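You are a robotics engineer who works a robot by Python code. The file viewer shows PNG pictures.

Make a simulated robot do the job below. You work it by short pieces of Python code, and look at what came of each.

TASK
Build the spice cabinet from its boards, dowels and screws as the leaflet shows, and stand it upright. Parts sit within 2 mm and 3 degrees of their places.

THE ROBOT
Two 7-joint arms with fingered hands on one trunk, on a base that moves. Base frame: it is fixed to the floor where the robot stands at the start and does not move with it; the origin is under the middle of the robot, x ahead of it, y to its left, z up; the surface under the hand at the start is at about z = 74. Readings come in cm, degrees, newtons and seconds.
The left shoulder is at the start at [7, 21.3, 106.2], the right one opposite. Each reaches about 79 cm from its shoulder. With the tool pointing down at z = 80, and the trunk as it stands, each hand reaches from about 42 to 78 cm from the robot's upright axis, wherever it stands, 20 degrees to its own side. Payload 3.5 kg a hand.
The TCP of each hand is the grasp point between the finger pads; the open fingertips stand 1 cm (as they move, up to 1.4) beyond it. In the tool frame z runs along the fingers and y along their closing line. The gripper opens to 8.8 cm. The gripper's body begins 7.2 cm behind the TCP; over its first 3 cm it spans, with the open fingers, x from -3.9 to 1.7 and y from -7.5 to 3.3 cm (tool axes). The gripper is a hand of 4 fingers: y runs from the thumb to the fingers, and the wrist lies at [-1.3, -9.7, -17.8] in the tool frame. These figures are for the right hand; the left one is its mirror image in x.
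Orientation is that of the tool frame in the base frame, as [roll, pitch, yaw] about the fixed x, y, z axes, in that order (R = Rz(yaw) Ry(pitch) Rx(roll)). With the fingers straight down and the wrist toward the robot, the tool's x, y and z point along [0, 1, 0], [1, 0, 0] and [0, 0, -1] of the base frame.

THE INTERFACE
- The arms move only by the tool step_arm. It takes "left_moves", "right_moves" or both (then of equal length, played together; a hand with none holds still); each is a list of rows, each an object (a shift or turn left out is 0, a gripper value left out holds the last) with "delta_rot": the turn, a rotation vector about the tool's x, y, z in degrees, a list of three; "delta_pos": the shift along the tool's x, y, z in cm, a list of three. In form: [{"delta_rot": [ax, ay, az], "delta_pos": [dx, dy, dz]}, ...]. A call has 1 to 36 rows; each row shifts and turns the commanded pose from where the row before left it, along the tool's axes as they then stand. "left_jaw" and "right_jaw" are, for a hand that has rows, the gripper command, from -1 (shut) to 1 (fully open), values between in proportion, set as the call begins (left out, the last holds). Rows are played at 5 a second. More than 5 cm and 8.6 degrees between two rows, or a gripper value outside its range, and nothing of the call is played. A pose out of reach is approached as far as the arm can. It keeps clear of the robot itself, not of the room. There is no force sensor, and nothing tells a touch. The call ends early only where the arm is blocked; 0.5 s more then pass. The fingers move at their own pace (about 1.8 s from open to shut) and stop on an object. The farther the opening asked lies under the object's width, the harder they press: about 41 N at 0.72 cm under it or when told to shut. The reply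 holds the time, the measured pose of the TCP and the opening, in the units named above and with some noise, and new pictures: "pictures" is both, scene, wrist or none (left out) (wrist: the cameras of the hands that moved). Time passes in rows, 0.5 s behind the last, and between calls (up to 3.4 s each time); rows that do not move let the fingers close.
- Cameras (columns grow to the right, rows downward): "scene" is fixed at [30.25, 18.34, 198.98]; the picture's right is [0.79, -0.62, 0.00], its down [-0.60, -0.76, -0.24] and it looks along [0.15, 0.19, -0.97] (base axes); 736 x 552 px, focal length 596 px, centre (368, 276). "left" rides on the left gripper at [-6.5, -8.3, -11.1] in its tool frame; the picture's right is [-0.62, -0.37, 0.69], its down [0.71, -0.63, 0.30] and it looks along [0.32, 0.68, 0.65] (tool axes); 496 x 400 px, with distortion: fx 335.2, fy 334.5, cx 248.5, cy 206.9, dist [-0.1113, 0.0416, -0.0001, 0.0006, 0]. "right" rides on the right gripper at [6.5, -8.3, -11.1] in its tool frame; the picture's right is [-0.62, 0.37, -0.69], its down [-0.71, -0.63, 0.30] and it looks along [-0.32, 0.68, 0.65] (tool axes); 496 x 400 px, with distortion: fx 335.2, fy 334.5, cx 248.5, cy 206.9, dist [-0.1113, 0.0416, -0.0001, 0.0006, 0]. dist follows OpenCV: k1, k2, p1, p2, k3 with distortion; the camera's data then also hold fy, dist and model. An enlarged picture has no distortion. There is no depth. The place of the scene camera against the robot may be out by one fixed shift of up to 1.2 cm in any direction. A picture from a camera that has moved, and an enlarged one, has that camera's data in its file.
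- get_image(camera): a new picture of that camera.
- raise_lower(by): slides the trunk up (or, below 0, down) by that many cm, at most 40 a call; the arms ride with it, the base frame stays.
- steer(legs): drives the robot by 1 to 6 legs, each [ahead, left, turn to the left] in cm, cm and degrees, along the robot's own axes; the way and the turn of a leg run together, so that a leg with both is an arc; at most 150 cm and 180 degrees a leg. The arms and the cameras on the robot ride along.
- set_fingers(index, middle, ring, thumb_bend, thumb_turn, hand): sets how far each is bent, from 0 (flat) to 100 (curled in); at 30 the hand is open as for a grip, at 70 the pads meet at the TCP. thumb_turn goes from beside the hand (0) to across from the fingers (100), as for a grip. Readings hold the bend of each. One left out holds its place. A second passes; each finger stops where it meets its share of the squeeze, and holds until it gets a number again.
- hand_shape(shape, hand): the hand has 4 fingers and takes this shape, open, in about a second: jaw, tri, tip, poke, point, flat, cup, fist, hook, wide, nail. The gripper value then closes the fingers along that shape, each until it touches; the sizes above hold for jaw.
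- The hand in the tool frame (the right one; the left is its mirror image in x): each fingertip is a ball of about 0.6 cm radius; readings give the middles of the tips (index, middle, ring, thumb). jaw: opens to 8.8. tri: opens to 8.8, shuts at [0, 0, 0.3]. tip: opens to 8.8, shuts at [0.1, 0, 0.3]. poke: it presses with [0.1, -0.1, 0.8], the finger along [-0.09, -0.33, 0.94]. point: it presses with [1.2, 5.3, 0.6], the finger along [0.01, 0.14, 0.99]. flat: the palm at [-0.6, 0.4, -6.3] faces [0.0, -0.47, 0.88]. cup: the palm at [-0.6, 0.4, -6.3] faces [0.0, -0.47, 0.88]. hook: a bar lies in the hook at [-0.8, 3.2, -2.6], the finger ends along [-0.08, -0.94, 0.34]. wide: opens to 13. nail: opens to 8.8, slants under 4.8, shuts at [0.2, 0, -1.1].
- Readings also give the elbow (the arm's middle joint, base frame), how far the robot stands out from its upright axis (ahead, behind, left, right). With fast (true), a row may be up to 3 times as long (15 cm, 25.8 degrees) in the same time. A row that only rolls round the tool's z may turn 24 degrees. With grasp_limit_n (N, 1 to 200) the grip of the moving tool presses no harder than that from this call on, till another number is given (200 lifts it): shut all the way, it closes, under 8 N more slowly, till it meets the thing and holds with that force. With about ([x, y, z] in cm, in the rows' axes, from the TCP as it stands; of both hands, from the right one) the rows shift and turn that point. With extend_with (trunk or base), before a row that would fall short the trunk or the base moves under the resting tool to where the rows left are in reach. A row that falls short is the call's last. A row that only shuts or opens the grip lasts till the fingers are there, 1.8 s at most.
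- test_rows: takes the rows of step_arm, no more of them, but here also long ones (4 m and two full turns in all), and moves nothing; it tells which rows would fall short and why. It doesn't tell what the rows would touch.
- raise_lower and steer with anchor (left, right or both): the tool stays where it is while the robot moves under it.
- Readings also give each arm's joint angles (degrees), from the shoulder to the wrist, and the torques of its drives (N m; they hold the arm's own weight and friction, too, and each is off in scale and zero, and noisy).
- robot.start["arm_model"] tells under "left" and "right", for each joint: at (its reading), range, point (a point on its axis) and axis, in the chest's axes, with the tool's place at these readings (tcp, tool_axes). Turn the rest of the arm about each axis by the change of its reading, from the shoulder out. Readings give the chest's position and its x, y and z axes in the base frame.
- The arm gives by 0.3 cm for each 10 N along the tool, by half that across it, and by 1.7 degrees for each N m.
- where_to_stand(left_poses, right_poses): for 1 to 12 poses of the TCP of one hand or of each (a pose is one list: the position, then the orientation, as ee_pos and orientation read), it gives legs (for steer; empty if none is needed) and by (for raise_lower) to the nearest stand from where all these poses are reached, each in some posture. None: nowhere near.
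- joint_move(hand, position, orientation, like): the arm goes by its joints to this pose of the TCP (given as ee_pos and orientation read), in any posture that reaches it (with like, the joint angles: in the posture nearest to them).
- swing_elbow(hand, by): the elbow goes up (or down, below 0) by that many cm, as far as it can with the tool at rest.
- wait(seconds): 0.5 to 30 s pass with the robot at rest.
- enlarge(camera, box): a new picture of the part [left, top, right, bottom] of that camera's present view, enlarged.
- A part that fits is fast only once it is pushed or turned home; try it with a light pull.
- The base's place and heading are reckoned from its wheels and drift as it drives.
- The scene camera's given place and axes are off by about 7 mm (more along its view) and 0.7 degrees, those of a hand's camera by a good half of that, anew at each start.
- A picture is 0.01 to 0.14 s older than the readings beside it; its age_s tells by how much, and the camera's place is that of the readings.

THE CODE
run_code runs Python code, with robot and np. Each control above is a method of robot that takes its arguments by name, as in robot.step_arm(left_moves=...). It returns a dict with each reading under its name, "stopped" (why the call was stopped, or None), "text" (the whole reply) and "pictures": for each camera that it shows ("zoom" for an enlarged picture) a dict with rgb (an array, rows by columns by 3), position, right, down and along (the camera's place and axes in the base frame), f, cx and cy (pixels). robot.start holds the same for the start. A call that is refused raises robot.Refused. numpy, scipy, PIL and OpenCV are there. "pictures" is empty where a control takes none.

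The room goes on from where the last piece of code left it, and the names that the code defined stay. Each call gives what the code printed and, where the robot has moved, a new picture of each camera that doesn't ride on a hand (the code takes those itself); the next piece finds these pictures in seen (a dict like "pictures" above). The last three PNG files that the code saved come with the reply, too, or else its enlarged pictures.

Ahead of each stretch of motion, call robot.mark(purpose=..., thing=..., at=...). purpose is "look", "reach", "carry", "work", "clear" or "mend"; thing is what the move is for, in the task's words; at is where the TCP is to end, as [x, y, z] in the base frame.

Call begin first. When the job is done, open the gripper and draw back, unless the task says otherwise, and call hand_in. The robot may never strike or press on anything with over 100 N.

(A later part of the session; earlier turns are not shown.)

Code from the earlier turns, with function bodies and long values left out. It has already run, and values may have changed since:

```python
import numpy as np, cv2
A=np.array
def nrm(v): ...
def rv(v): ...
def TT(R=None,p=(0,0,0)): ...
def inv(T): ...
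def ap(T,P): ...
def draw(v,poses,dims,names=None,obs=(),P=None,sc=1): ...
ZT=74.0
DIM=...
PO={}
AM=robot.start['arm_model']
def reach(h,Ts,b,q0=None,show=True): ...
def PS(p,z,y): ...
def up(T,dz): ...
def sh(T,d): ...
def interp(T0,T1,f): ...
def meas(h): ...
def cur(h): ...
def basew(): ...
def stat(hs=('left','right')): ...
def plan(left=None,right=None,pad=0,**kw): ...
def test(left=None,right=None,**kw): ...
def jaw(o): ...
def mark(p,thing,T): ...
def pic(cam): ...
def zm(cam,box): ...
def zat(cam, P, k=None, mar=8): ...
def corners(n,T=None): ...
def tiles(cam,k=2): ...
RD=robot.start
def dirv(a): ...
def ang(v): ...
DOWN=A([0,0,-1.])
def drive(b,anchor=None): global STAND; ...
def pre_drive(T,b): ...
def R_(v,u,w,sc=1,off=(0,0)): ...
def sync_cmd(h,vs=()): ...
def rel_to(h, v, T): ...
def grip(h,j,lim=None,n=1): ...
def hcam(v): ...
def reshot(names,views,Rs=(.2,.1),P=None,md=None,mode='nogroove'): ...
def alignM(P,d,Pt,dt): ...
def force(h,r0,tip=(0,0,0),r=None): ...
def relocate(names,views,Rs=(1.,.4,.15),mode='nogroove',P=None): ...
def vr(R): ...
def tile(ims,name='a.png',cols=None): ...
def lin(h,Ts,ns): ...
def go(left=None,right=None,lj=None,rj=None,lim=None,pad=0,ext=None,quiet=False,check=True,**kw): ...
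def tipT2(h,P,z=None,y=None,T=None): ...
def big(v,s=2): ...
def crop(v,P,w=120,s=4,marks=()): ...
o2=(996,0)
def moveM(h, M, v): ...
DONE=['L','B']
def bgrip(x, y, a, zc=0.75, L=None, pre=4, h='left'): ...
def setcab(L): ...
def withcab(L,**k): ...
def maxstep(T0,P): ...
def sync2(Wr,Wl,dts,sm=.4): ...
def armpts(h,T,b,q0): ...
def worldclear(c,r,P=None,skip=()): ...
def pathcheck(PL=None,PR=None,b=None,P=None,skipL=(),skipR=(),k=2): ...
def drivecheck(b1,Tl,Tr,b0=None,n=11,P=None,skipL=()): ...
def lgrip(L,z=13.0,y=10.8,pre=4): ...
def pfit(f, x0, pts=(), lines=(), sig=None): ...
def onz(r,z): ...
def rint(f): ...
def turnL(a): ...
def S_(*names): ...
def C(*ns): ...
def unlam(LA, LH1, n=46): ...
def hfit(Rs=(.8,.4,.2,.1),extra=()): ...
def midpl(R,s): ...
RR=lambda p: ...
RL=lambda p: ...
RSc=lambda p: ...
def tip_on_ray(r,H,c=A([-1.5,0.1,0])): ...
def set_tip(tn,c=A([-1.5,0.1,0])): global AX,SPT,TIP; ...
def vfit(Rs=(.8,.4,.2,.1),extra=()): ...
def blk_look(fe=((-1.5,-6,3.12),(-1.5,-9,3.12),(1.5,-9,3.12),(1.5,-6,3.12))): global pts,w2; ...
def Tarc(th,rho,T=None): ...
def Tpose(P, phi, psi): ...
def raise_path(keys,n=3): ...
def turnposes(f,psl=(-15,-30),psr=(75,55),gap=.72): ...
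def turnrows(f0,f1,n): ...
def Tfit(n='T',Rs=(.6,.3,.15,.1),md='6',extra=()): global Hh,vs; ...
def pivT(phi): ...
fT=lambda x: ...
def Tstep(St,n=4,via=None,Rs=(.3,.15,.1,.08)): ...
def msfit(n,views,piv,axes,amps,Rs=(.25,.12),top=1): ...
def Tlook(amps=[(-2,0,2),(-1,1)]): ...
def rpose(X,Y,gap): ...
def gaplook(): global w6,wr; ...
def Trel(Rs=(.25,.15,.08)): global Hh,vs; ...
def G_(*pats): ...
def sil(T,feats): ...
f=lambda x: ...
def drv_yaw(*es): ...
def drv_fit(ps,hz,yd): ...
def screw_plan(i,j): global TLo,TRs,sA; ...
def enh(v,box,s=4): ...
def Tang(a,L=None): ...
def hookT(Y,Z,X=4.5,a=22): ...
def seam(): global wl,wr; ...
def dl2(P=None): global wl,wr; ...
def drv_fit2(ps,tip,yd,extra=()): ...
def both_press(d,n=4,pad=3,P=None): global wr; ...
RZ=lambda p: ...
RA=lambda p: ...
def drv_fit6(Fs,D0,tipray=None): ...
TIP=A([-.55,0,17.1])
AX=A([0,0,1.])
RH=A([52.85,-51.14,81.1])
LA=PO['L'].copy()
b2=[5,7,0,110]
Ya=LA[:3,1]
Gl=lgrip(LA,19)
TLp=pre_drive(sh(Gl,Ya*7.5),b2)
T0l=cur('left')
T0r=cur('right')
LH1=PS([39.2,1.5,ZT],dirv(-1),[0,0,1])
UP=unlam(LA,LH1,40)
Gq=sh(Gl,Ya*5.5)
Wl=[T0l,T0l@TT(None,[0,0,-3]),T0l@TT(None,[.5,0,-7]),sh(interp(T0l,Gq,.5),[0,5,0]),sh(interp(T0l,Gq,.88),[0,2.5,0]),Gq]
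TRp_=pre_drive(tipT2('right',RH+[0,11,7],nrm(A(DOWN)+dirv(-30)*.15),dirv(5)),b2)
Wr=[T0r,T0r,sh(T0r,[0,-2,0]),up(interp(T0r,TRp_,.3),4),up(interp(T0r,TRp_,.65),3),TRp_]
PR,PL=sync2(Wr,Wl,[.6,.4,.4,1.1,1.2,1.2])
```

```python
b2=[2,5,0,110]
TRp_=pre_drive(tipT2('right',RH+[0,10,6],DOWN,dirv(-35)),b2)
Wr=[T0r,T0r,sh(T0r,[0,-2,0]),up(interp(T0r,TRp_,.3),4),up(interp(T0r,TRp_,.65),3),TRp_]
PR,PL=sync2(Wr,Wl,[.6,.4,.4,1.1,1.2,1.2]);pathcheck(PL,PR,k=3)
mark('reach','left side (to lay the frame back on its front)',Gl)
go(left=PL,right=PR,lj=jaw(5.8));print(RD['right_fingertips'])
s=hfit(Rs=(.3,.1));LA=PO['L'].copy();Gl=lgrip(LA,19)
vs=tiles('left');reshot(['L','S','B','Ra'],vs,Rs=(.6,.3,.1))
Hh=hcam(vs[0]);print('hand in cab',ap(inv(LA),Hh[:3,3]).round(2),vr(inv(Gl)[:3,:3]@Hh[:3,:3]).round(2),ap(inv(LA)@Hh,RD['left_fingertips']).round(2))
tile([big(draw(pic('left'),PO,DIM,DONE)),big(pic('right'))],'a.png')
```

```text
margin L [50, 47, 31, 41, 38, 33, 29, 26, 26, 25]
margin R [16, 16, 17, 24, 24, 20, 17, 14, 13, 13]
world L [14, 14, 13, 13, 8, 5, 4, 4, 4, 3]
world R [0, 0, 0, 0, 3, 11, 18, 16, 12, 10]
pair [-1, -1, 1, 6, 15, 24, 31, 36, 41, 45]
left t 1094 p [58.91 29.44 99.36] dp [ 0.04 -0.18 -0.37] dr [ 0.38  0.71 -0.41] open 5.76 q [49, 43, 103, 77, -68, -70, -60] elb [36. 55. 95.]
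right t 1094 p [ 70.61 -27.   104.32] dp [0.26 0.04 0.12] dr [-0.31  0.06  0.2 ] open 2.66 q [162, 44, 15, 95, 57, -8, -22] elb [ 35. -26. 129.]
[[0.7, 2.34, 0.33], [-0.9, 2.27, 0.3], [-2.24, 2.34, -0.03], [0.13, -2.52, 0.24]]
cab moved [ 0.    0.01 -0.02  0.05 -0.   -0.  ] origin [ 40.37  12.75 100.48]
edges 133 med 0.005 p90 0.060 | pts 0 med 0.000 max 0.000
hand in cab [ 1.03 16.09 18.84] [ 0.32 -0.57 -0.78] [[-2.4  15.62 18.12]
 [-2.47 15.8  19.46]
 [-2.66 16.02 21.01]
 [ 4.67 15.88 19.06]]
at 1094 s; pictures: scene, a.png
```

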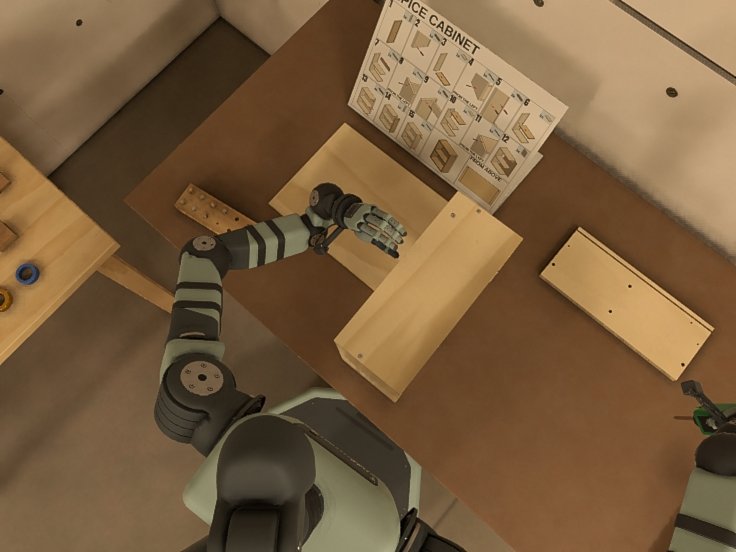

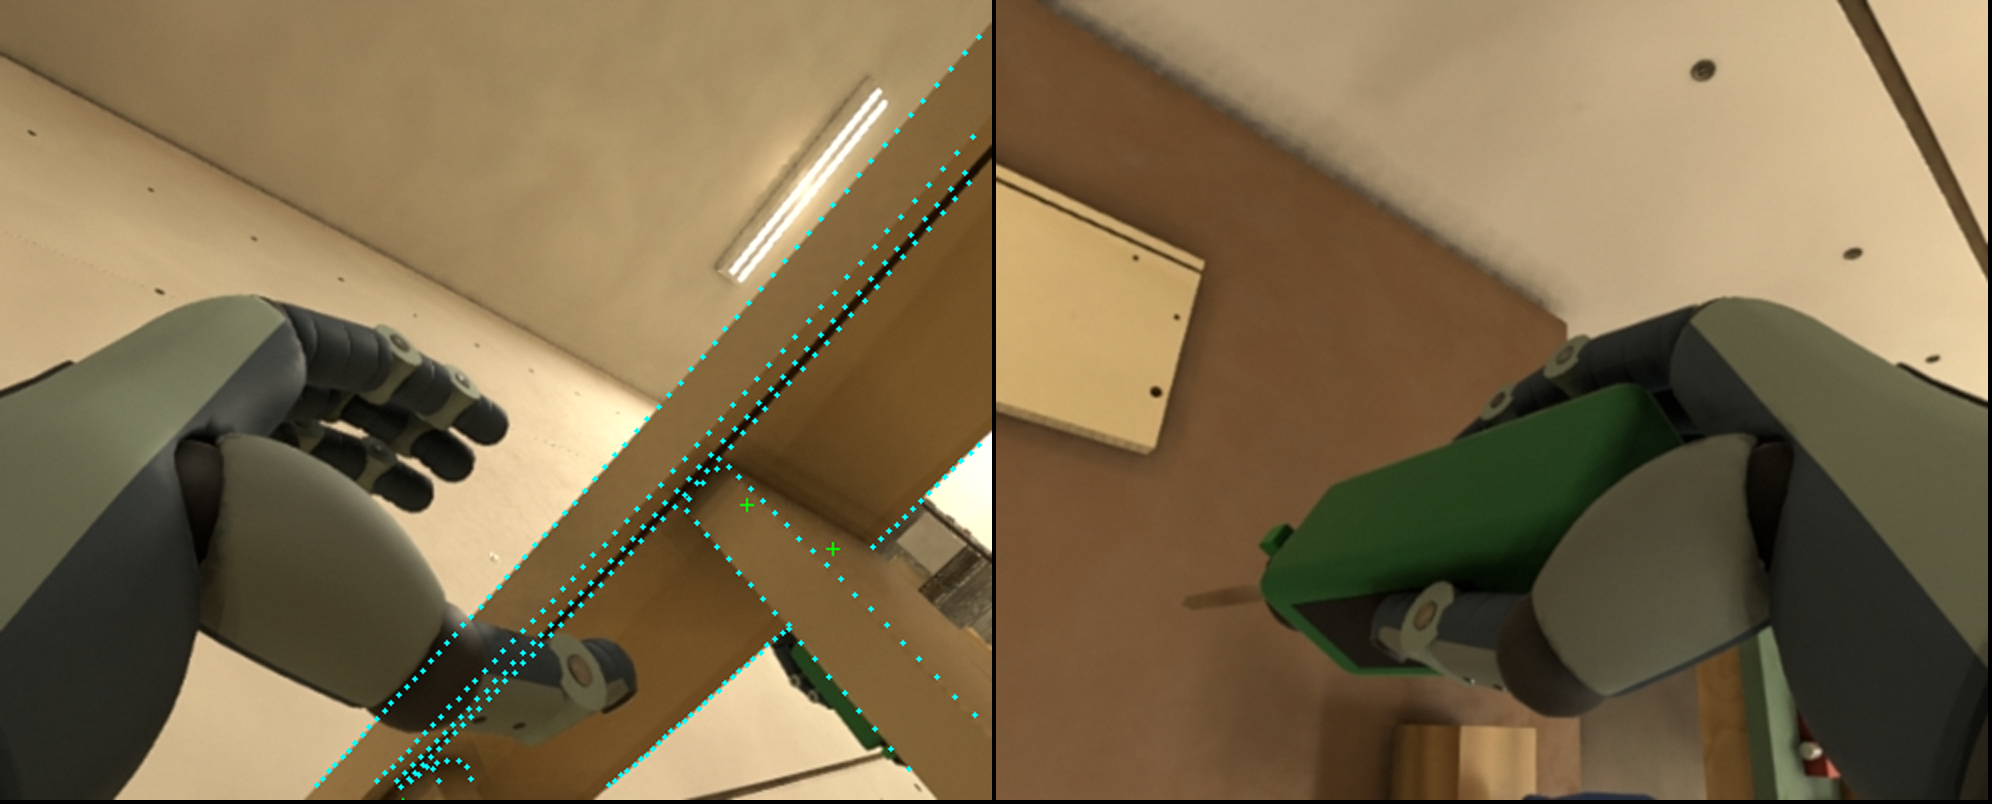

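```python
Gc=rel_to('left',vs[0],Gl)
go(left=lin('left',[Gc],[5]),quiet=True)
grip('left',-1,34,n=6)
s=hfit(Rs=(.3,.1));LA=PO['L'].copy();G=cur('left')
UP=unlam(LA,LH1,40)[:38];UP[-1]=unlam(LA,LH1,40)[-1]
PLt=A([up(T@inv(LA)@G,.22*np.clip((i-18)/6,0,1)) for i,T in enumerate(UP)]);print(maxstep(G,PLt))
print('B foot',[ap(T,[26.5,0,0])[:2].round(1).tolist() for T in UP[20::4]])
mark('work','lay the frame on its front edges',PLt[-1])
go(left=PLt,pad=1);print(RD['left_fingertips'])
setcab(LH1);s=hfit(Rs=(1.5,.8,.4,.2,.1));LH=PO['L'].copy();print(ang(LH[:3,2]))
tile([big(draw(pic('left'),PO,DIM,DONE)),draw(s,PO,DIM,DONE,sc=1.35)],'a.png')
```

```text
left open 0.97 [[-0.54, 1.19, 0.28], [0.78, 1.13, 0.14], [2.27, 1.04, 0.07], [-0.07, -1.05, 0.17]] [66.0, 66.0, 66.0, 65.0, 100.0]
cab moved [ 0.   -0.01 -0.   -0.06  0.    0.  ] origin [ 40.37  12.74 100.48]
(np.float64(2.5860603744442443), np.float64(5.237891793976964))
B foot [[40.4, 12.7], [40.2, 16.3], [39.9, 22.9], [39.7, 26.9], [39.7, 28.0]]
left t 1109 p [58.26  1.17 84.87] dp [-0.16 -0.43 -0.35] dr [-0.01  0.67 -0.26] open 0.85 q [111, -6, 52, 84, 10, -26, -82] elb [ 48.  32. 119.]
[[-0.52, 1.22, 0.33], [0.78, 1.13, 0.14], [2.29, 0.84, -0.01], [-0.19, -0.88, 0.21]]
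cab moved [-0.4   0.    0.06  0.    1.07  0.  ] origin [39.25  1.1  73.98]
0.07023465383543952
at 1109 s; pictures: scene, a.png
```

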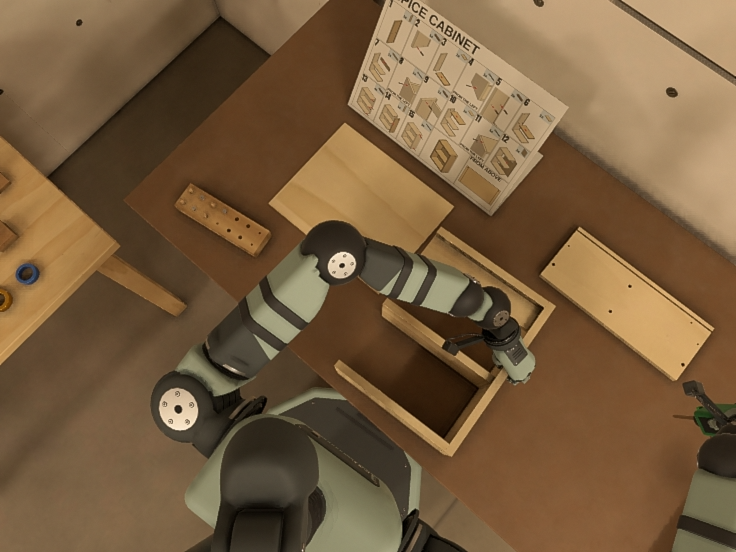

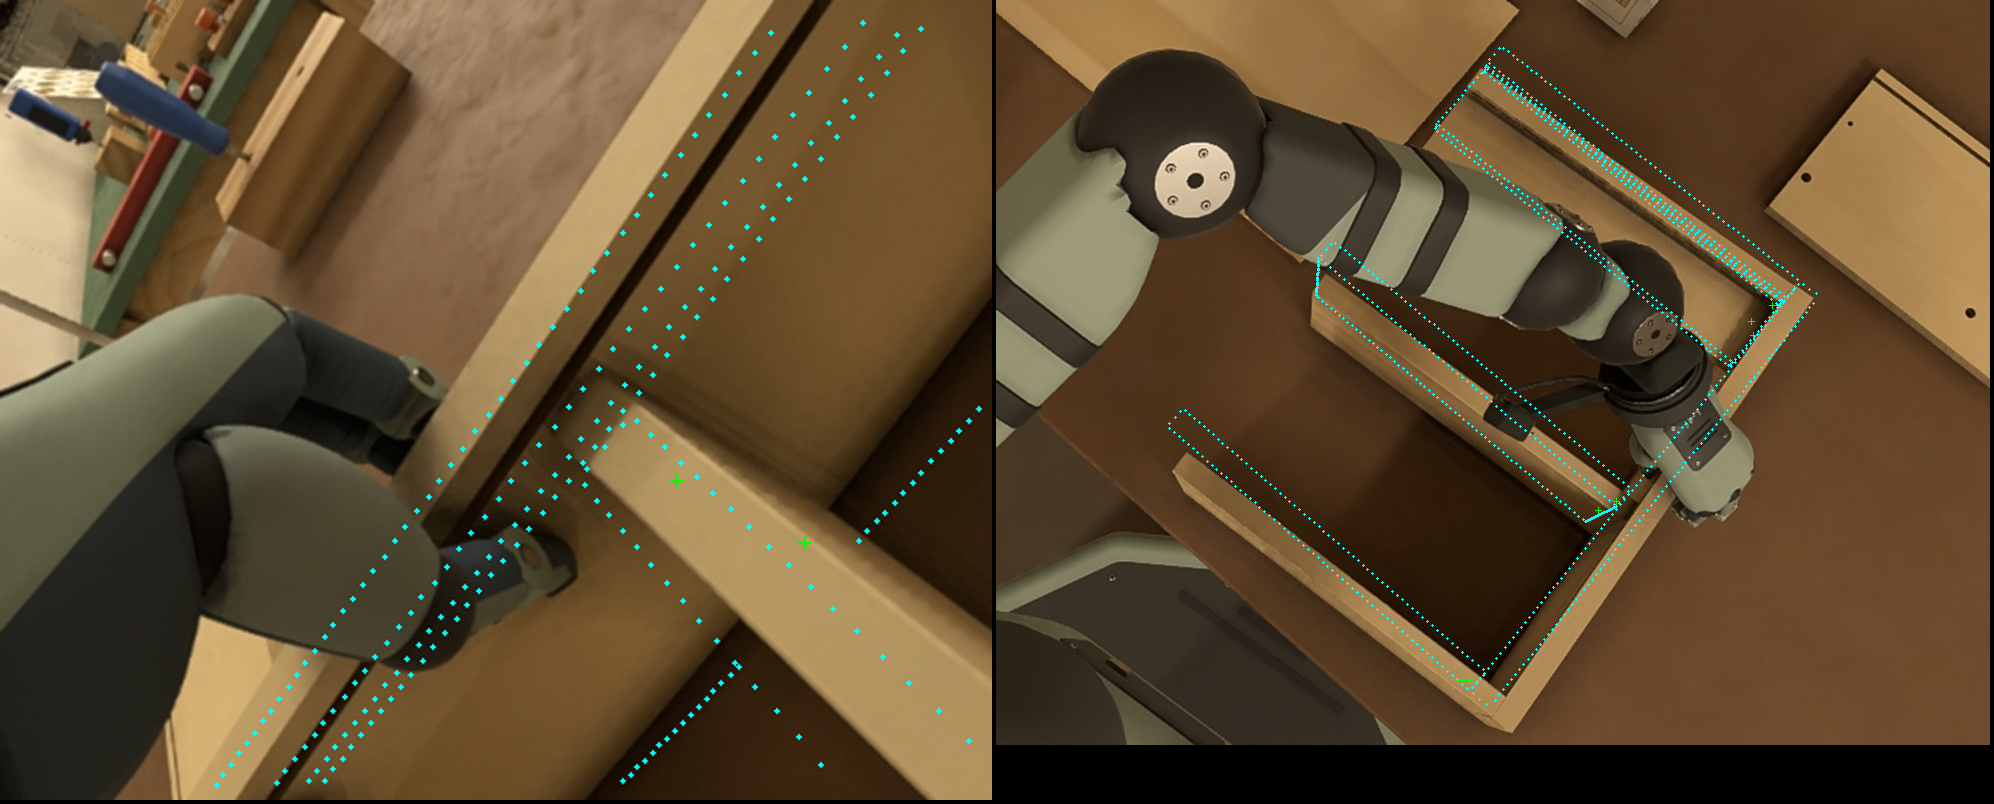

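```python
L0=LH1.copy();f=lambda x:TT(rv([0,0,x[2]])@L0[:3,:3],L0[:3,3]+[x[0],x[1],0])
x,L=pfit(f,A([0,0,0.]),pts=[(s,1.35,(1173-996,472),[26.5,14,0]),(s,1.35,(1510-996,731),[0,14,0]),(s,1.35,(1812-996,297),[0,14,34]),(s,1.35,(1484-996,70),[26.5,14,34])])
setcab(L);s=hfit(Rs=(.3,.15,.1));LH=PO['L'].copy();print(ang(LH[:3,2]),ap(LH,[[26.5,0,0],[26.5,0,34]]).round(1),corners('K')[::2].round(1))
s5=zat('scene',ap(LH,[1.5,14,33.5]),k=6)
tile([draw(s,PO,DIM,DONE+['K'],sc=1.35),crop(s5,ap(LH,[1.5,14,33.5]),w=120,s=4)],'a.png')
```

```text
[-0.22 -2.48  4.71] res 0.25
cab moved [0.07 0.   0.01 0.   0.02 0.  ] origin [38.98 -0.9  73.98]
3.7357909166863714 [[37.3 25.5 74. ]
 [71.2 27.8 74. ]] [[55.3 30.2 74.3]
 [55.3 30.2 74. ]
 [81.3 30.4 74.3]
 [81.3 30.4 74. ]]
at 1109 s; pictures: a.png
```

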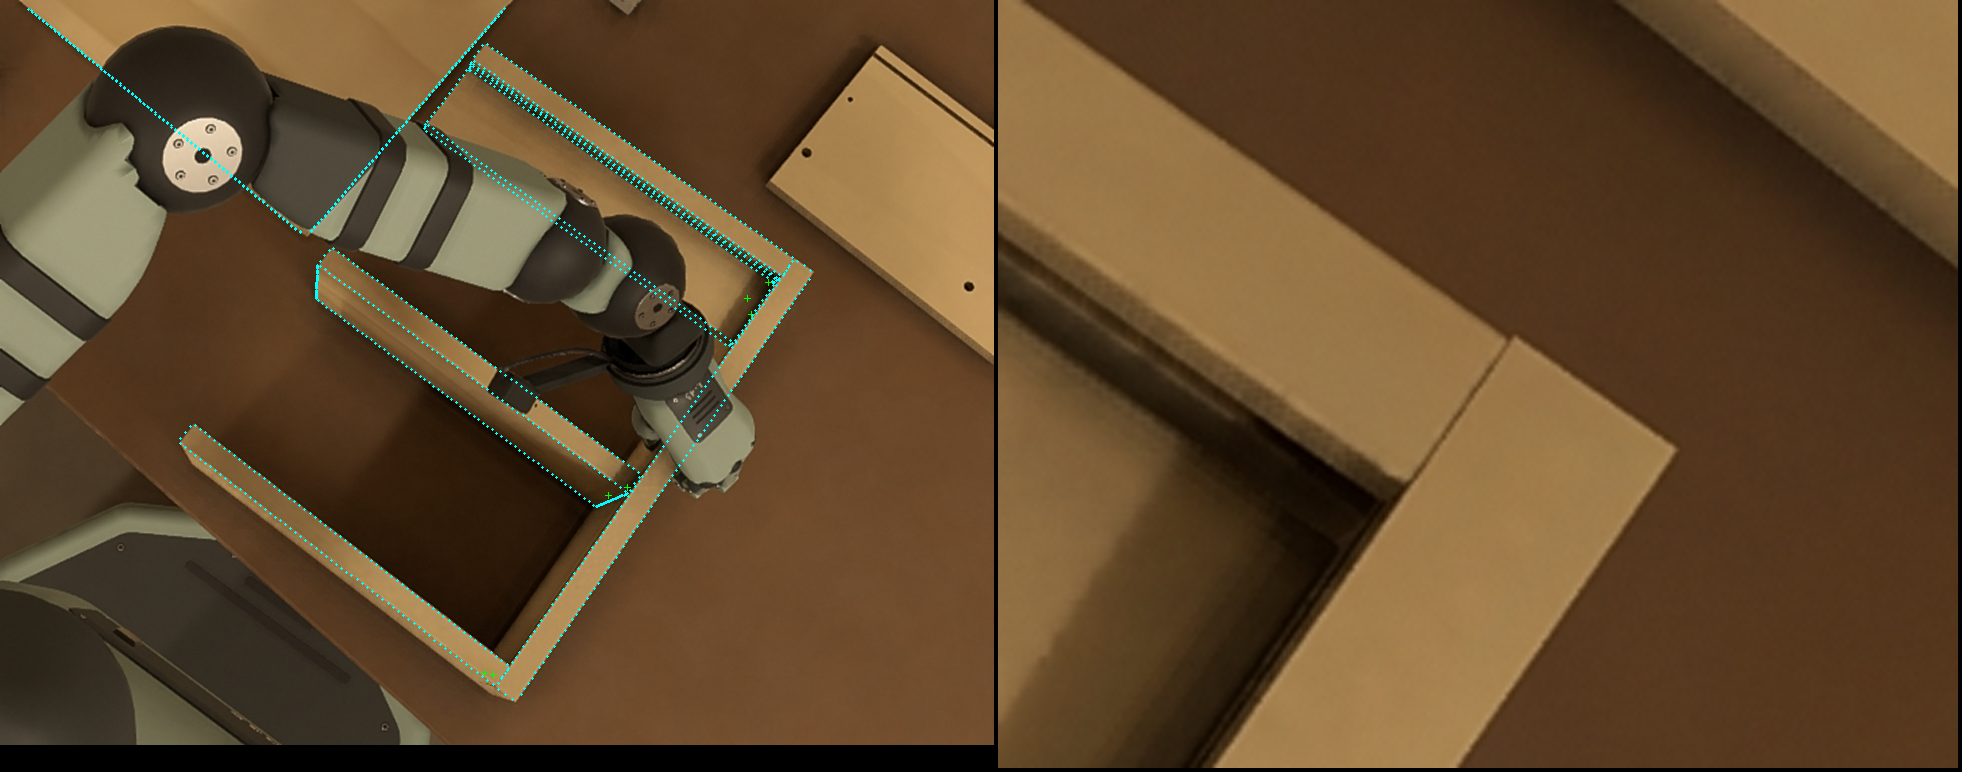

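```python
sync_cmd('left');Xc=LH[:3,0];G=bgrip(22.9,9.5,90,zc=15.75,pre=4,L=LH)
TLp=pre_drive(sh(G,Xc*7+[0,0,1.5]),b2);print(TLp[:3,3]);drivecheck(b2,TLp,cur('right'))
T0l=cur('left')
W=[(up(T0l,1.5),4),(up(T0l,5.5),10),up(interp(T0l,TLp,.3),10),up(interp(T0l,TLp,.7),8),TLp]
PL=A([T0l]*2+plan(left=W)['left']);print(len(PL));pathcheck(PL,k=2);test(left=PL)
```

```text
[62.71619608 43.18772571 84.98455114]
[[ 0  0  0  0  0  1  1  2  2  3  3]
 [10 10 10 10 10 10 10  8  7  6  5]
 [15 14 12 11 10  8  7  6  5  3  2]]
26
margin L [21, 21, 22, 24, 34, 47, 44, 42, 42, 44, 49, 43, 38, 37]
margin R [13, 13, 13, 13, 13, 13, 13, 13, 13, 13, 13, 13, 13, 13]
world L [0, 0, 2, 2, 3, 6, 6, 6, 5, 5, 6, 4, 0, 0]
world R [10, 10, 10, 10, 10, 10, 10, 10, 10, 10, 10, 10, 10, 10]
pair [23, 23, 22, 22, 23, 26, 30, 35, 40, 46, 52, 56, 56, 56]
26 rows: every row is in reach
left fingertips at the last pose, as now bent (base frame): [[54.6, 53.4, 85.7], [54.5, 53.5, 84.3], [54.3, 53.6, 82.8], [52.6, 52.8, 85.2]]
at 1109 s; pictures: scene
```

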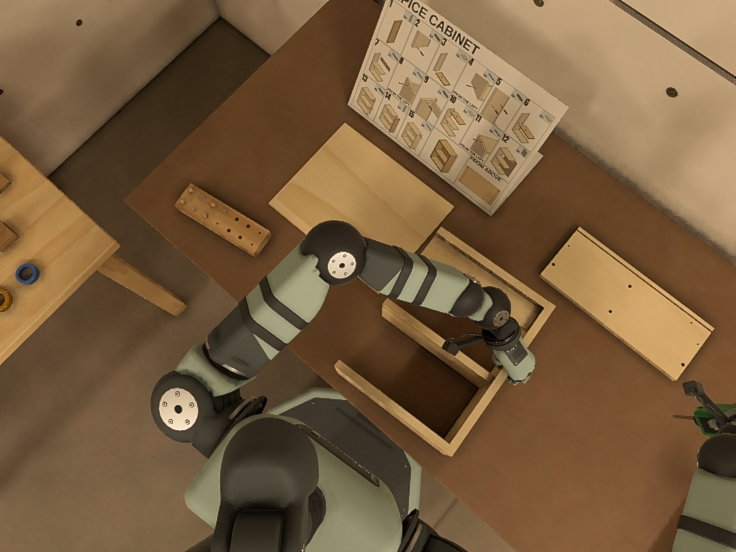

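```python
TLp=pre_drive(sh(G,Xc*7.5+[0,0,6]),b2);assert drivecheck(b2,TLp,cur('right'))>2.5
W=[(up(T0l,1.5),4),(up(T0l,5.5),10),up(interp(T0l,TLp,.3),9),up(interp(T0l,TLp,.7),6),TLp]
PL=A([T0l]*2+plan(left=W)['left']);pathcheck(PL,k=3)
mark('reach','shelf (to tip the frame onto its left side)',G)
go(left=PL,lj=jaw(4.2))
drive(b2[:3])
s=hfit(Rs=(.3,.15,.1));LH=PO['L'].copy()
vL=tiles('left');vR=tiles('right')
ob=relocate(['L','S','B','T','Ra','R'],vL+vR);stat()
tile([big(draw(pic('left'),PO,DIM,DONE)),big(draw(pic('right'),PO,DIM,['R'],P=RH))],'a.png');print(RD['right_fingertips'])
```

```text
[[ 4  4  4  4  5  5  5  5  6  6  5]
 [10 10 10 10 10 10 10  8  7  6  5]
 [15 14 12 11 10  8  7  6  5  3  2]]
margin L [21, 22, 24, 41, 44, 42, 43, 48, 41, 40]
margin R [13, 13, 13, 13, 13, 13, 13, 13, 13, 13]
world L [0, 1, 2, 5, 7, 6, 7, 9, 5, 4]
world R [10, 10, 10, 10, 10, 10, 10, 10, 10, 10]
pair [23, 23, 22, 25, 30, 37, 46, 55, 56, 56]
left t 1116 p [62.75 44.01 89.61] dp [0.12 0.33 0.13] dr [ 0.38  0.19 -0.32] open 4.18 q [65, 71, 70, 88, -43, -34, -10] elb [ 27.  63. 104.]
base [  2.5   4.8  -0.  109.8]
cab moved [ 0.05  0.   -0.01  0.    0.    0.  ] origin [38.97 -0.86 73.98]
edges 270 med 0.014 p90 0.052 | pts 0 med 0.000 max 0.000
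stand 20 shift at work [-0.34  0.24 -0.  ] yaw -0.15 [0.08 0.07 0.11]
left t 1118 p [53.09 30.9  89.49] dp [0.14 0.51 0.01] dr [ 0.39  0.14 -0.22] open 4.18 q [65, 71, 70, 88, -43, -34, -10] elb [ 20.  53. 104.]
right t 1118 p [ 53.48 -40.61 104.31] dp [0.31 0.14 0.11] dr [-0.11  0.2   0.3 ] open 2.53 q [161, 45, 17, 94, 58, -8, -23] elb [ 19. -37. 129.]
[[0.72, 2.19, 0.35], [-0.91, 2.3, 0.28], [-2.32, 2.45, 0.11], [-0.19, -2.45, 0.14]]
at 1118 s; pictures: scene, a.png
```

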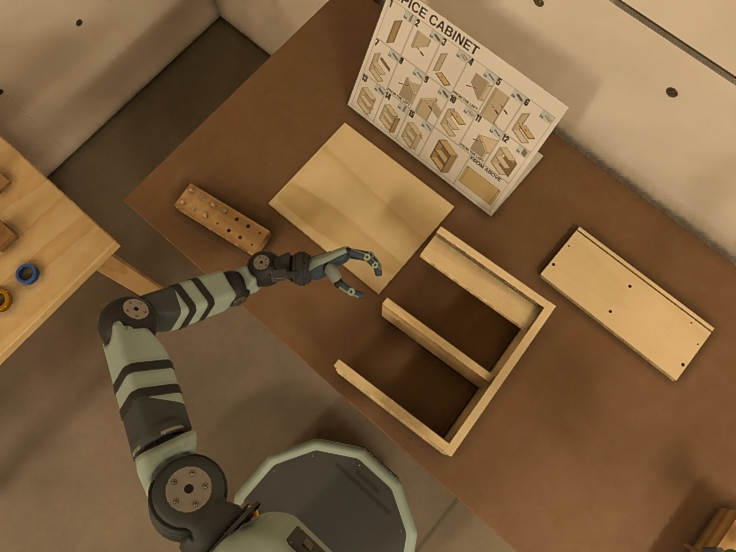

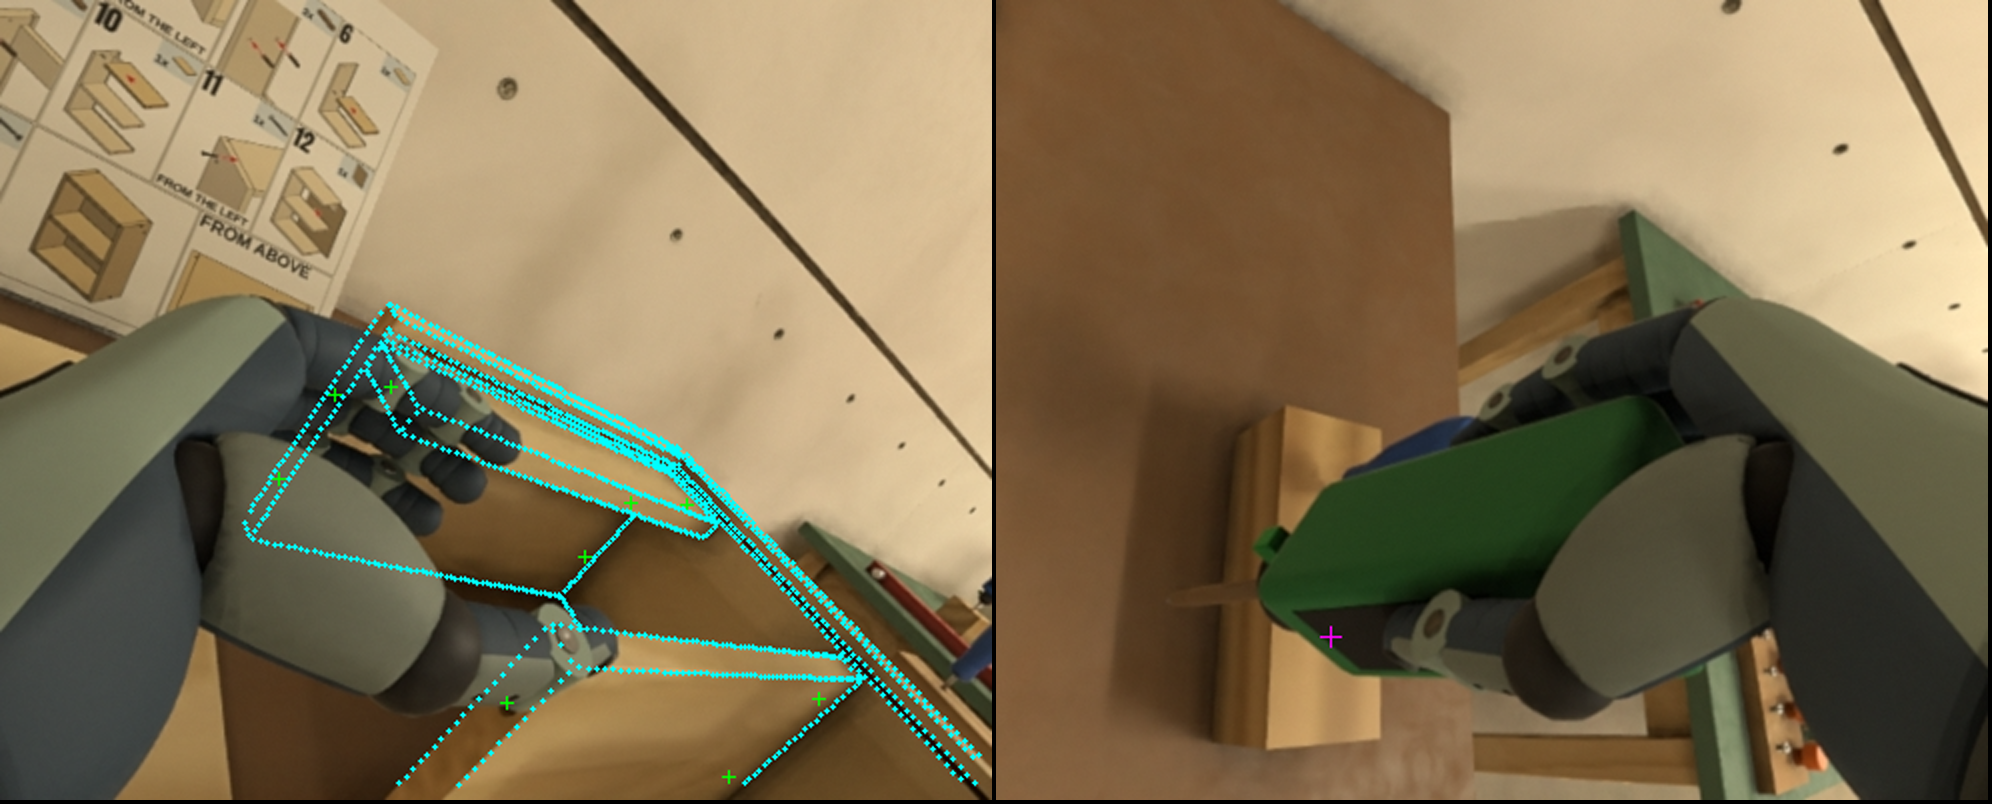

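```python
w_=zm('right',[60,260,160,340]);H=hcam(w_);tile([big(w_)],'b.png')
w2=pic('right');set_tip(tip_on_ray(R_(w2,1167-996,600,2),hcam(w2),c=A([-.6,0,0])),c=A([-.6,0,0]))
G=bgrip(22.9,9.5,90,zc=15.75,pre=4,L=LH);Gc=rel_to('left',vL[0],G)
Tr=rel_to('right',vR[0],tipT2('right',RH+[0,0,1.6],DOWN,dirv(-30)))
T0l=cur('left');T0r=cur('right')
PR,PL=sync2([up(interp(T0r,Tr,.6),1.5),up(Tr,1.5),Tr],[sh(Gc,Xc*6+[0,0,1.5]),sh(Gc,Xc*4),Gc],[.8,.5,.7]);pathcheck(PL,PR,skipL=('S',),k=2)
go(left=PL,right=PR,lj=jaw(3.4))
vs=tiles('left');reshot(DONE,vs,mode='sil',Rs=(.3,.1));Hh=hcam(vs[0]);tp=ap(inv(LH)@Hh,RD['left_fingertips']);print(tp.round(2))
dz=15.75-(tp[:3,2].mean()+tp[3,2])/2;print(dz)
wr=zat('right',[RH,RH+[0,0,3]],k=5);H=hcam(wr)
tile([big(draw(pic('left'),PO,DIM,DONE)),big(draw(wr,PO,DIM,[],P=A([RH,ap(H,TIP)])))],'a.png')
```

```text
TIP [ 0.8  -0.15 17.04] AX [ 0.079 -0.009  0.997]
margin L [40, 38, 37, 37, 38, 39, 39]
margin R [13, 13, 14, 15, 16, 16, 16]
world L [6, 5, 3, 2, 1, 1, 1]
world R [4, 1, -2, -3, -3, -3, -3]
pair [56, 57, 57, 57, 57, 56, 56]
left t 1121 p [53.08 23.14 83.33] dp [-0.04  0.5  -0.03] dr [ 0.47 -0.21 -0.04] open 3.55 q [58, 58, 67, 85, -49, -24, -16] elb [ 23.  50. 100.]
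right t 1121 p [ 53.15 -50.66  99.65] dp [ 0.26  0.13 -0.03] dr [ 0.22 -0.07  0.05] open 2.57 q [157, 52, 7, 83, 48, -8, -42] elb [ 19. -40. 125.]
edges 650 med 0.027 p90 0.056 | pts 2 med 0.030 max 0.064
[[22.59 10.15 17.94]
 [22.6   8.69 18.13]
 [22.91  7.34 18.16]
 [22.75  9.29 13.34]]
0.041906565049011135
at 1121 s; pictures: scene, b.png, a.png
```

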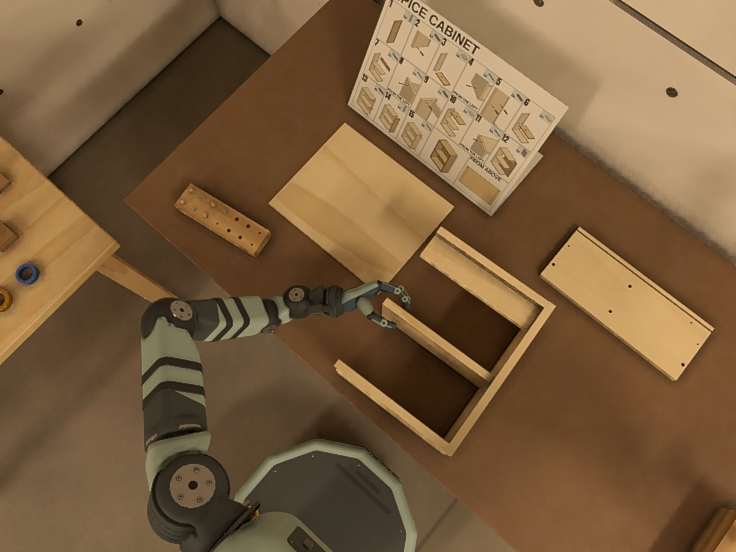

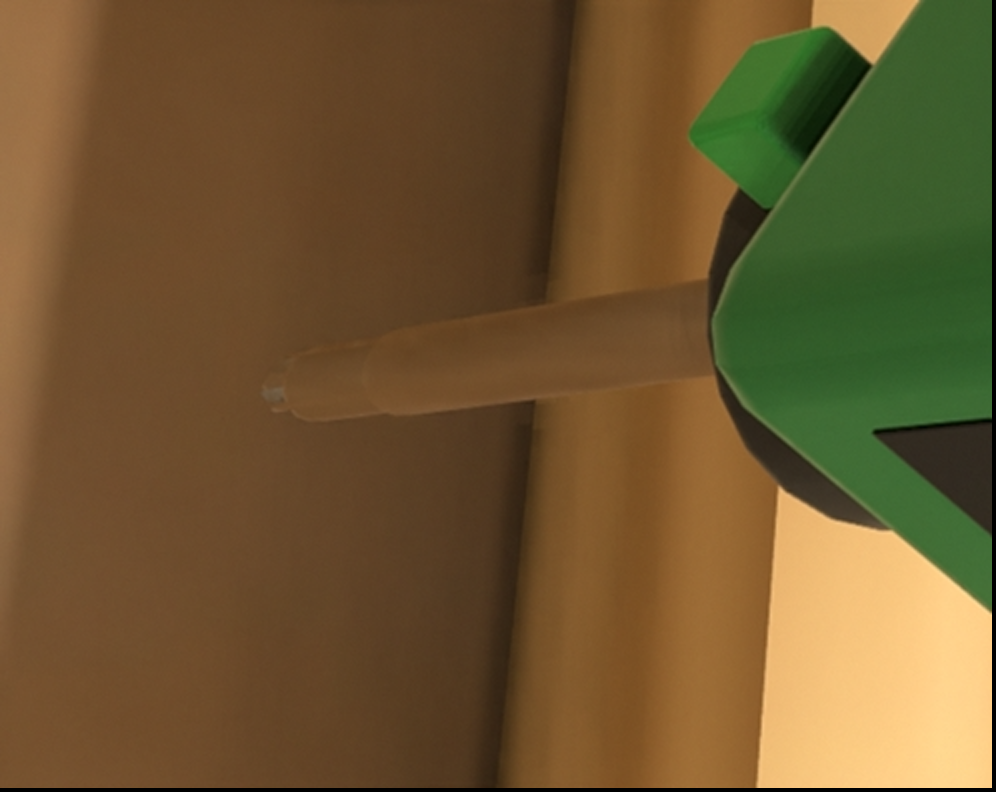

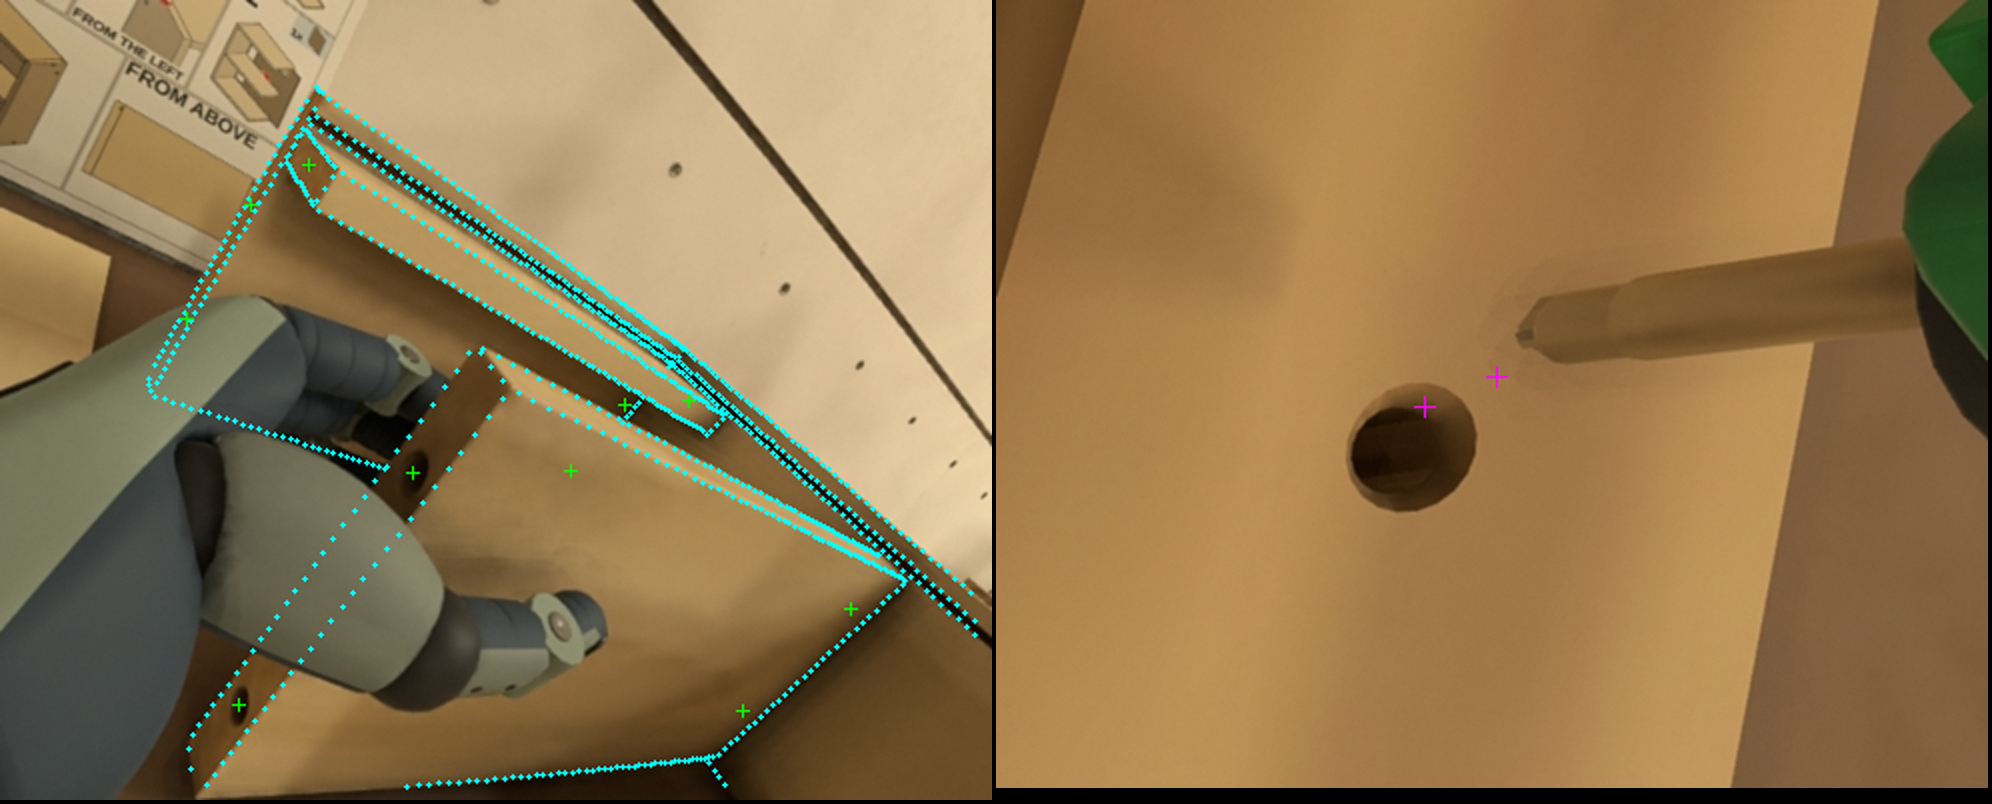

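```python
set_tip(tip_on_ray(R_(wr,1518,336,2,o2),H,c=A([-.6,0,0])),c=A([-.6,0,0]))
RHv=onz(R_(wr,1412,447,2,o2),81.1);print(RHv,ap(H,TIP))
T1=moveM('right',alignM(ap(H,TIP),H[:3,:3]@AX,RHv+[0,0,.6],DOWN),wr)
mark('carry','powered screwdriver back into its rack',up(T1,-7.2))
go(right=lin('right',[up(T1,.5),T1],[4,2]),left=lin('left',[sh(cur('left'),LH[:3,2]*dz)],[1]),lj=-1,pad=1);print(RD['left_fingertips'])
wr=zat('right',[RHv,RHv+[0,0,3]],k=5);H=hcam(wr);tile([big(draw(wr,PO,DIM,[],P=A([RHv,ap(H,TIP),ap(H,TIP)-[0,0,.6]])))],'a.png');print(RD['right_fingertips'],ap(H,TIP)-RHv)
```

```text
TIP [ 0.89  0.2  17.03] AX [0.084 0.012 0.996]
[ 52.5094111  -51.11809615  81.1       ] [ 53.34628657 -51.21261744  82.60113858]
left t 1124 p [53.18 23.01 83.52] dp [0.01 0.37 0.16] dr [ 0.43 -0.42 -0.24] open 0.62 q [58, 58, 67, 85, -49, -25, -16] elb [24. 50. 99.]
right t 1124 p [ 52.6  -50.65  98.64] dp [ 0.11 -0.01 -0.14] dr [0.2  0.07 0.15] open 2.6 q [156, 52, 7, 83, 48, -8, -42] elb [ 19. -39. 126.]
[[-0.36, 0.88, 0.31], [1.08, 0.79, 0.27], [2.24, 0.74, -0.02], [-0.01, -1.25, 0.16]]
[[0.32, 2.31, 0.29], [-0.9, 2.33, 0.28], [-2.35, 2.25, 0.11], [-0.2, -2.53, 0.17]] [ 0.08564418 -0.07449032  0.46487137]
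at 1124 s; pictures: scene, a.png
```

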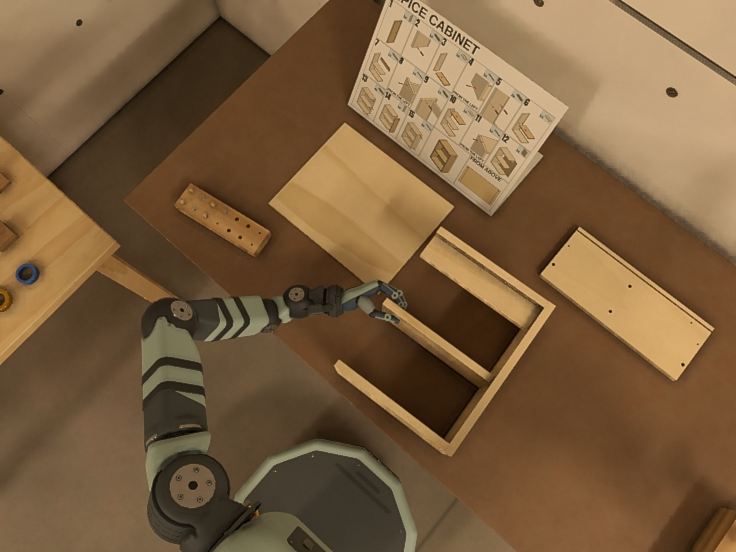

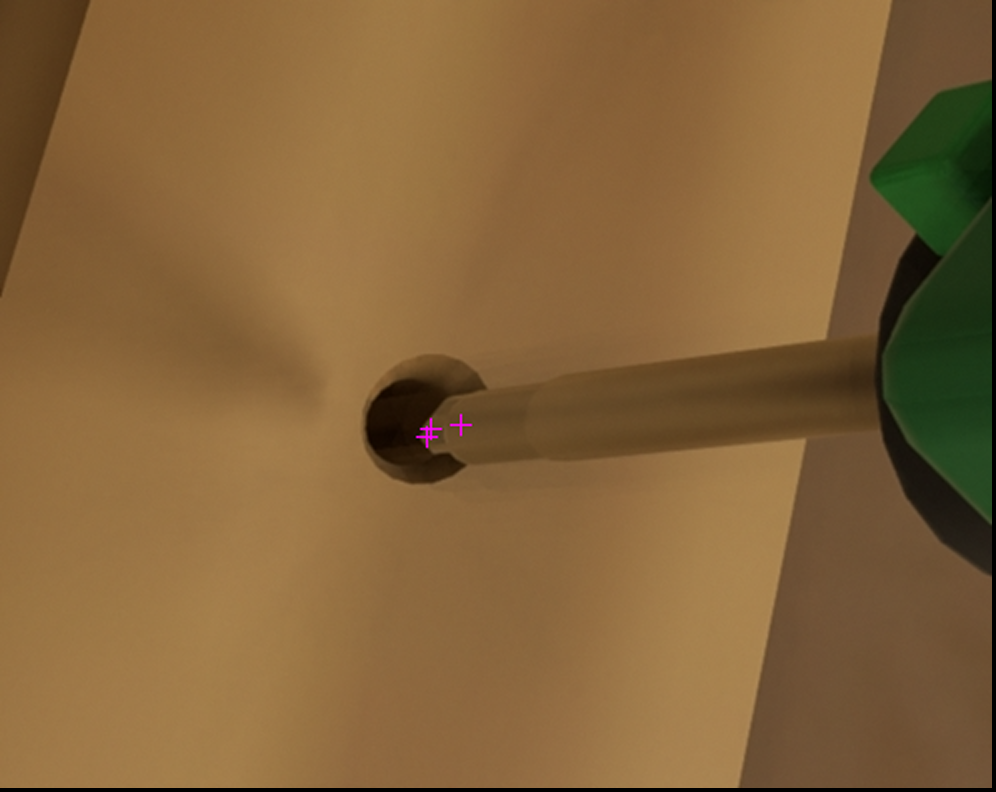

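```python
set_tip(tip_on_ray(R_(wr,424,432,2),H,c=A([-.6,0,0])),c=A([-.6,0,0]));RHv=onz(R_(wr,425,418,2),81.1);dd=(RHv-ap(H,TIP))*[1,1,0];print(dd)
T0=sh(cur('right'),dd);r0=RD
go(right=lin('right',[T0,up(T0,-2),up(T0,-6.9)],[2,3,6]),quiet=True);print(force('right',r0),RD['right_fingertips'],meas('right')[:3,3])
wr=zat('right',[RH,RH+[0,0,3]],k=3);tile([big(wr),big(pic('right'))],'a.png')
```

```text
TIP [ 1.09 -0.03 17.02] AX [ 0.096 -0.002  0.995]
[ 0.16518525 -0.16415717 -0.        ]
[-0.5  1.4 -0.8] [[0.47, 2.33, 0.37], [-0.85, 2.28, 0.21], [-2.35, 2.25, 0.11], [-0.21, -2.51, 0.24]] [ 52.79449639 -50.75196991  91.83      ]
at 1126 s; pictures: scene, a.png
```

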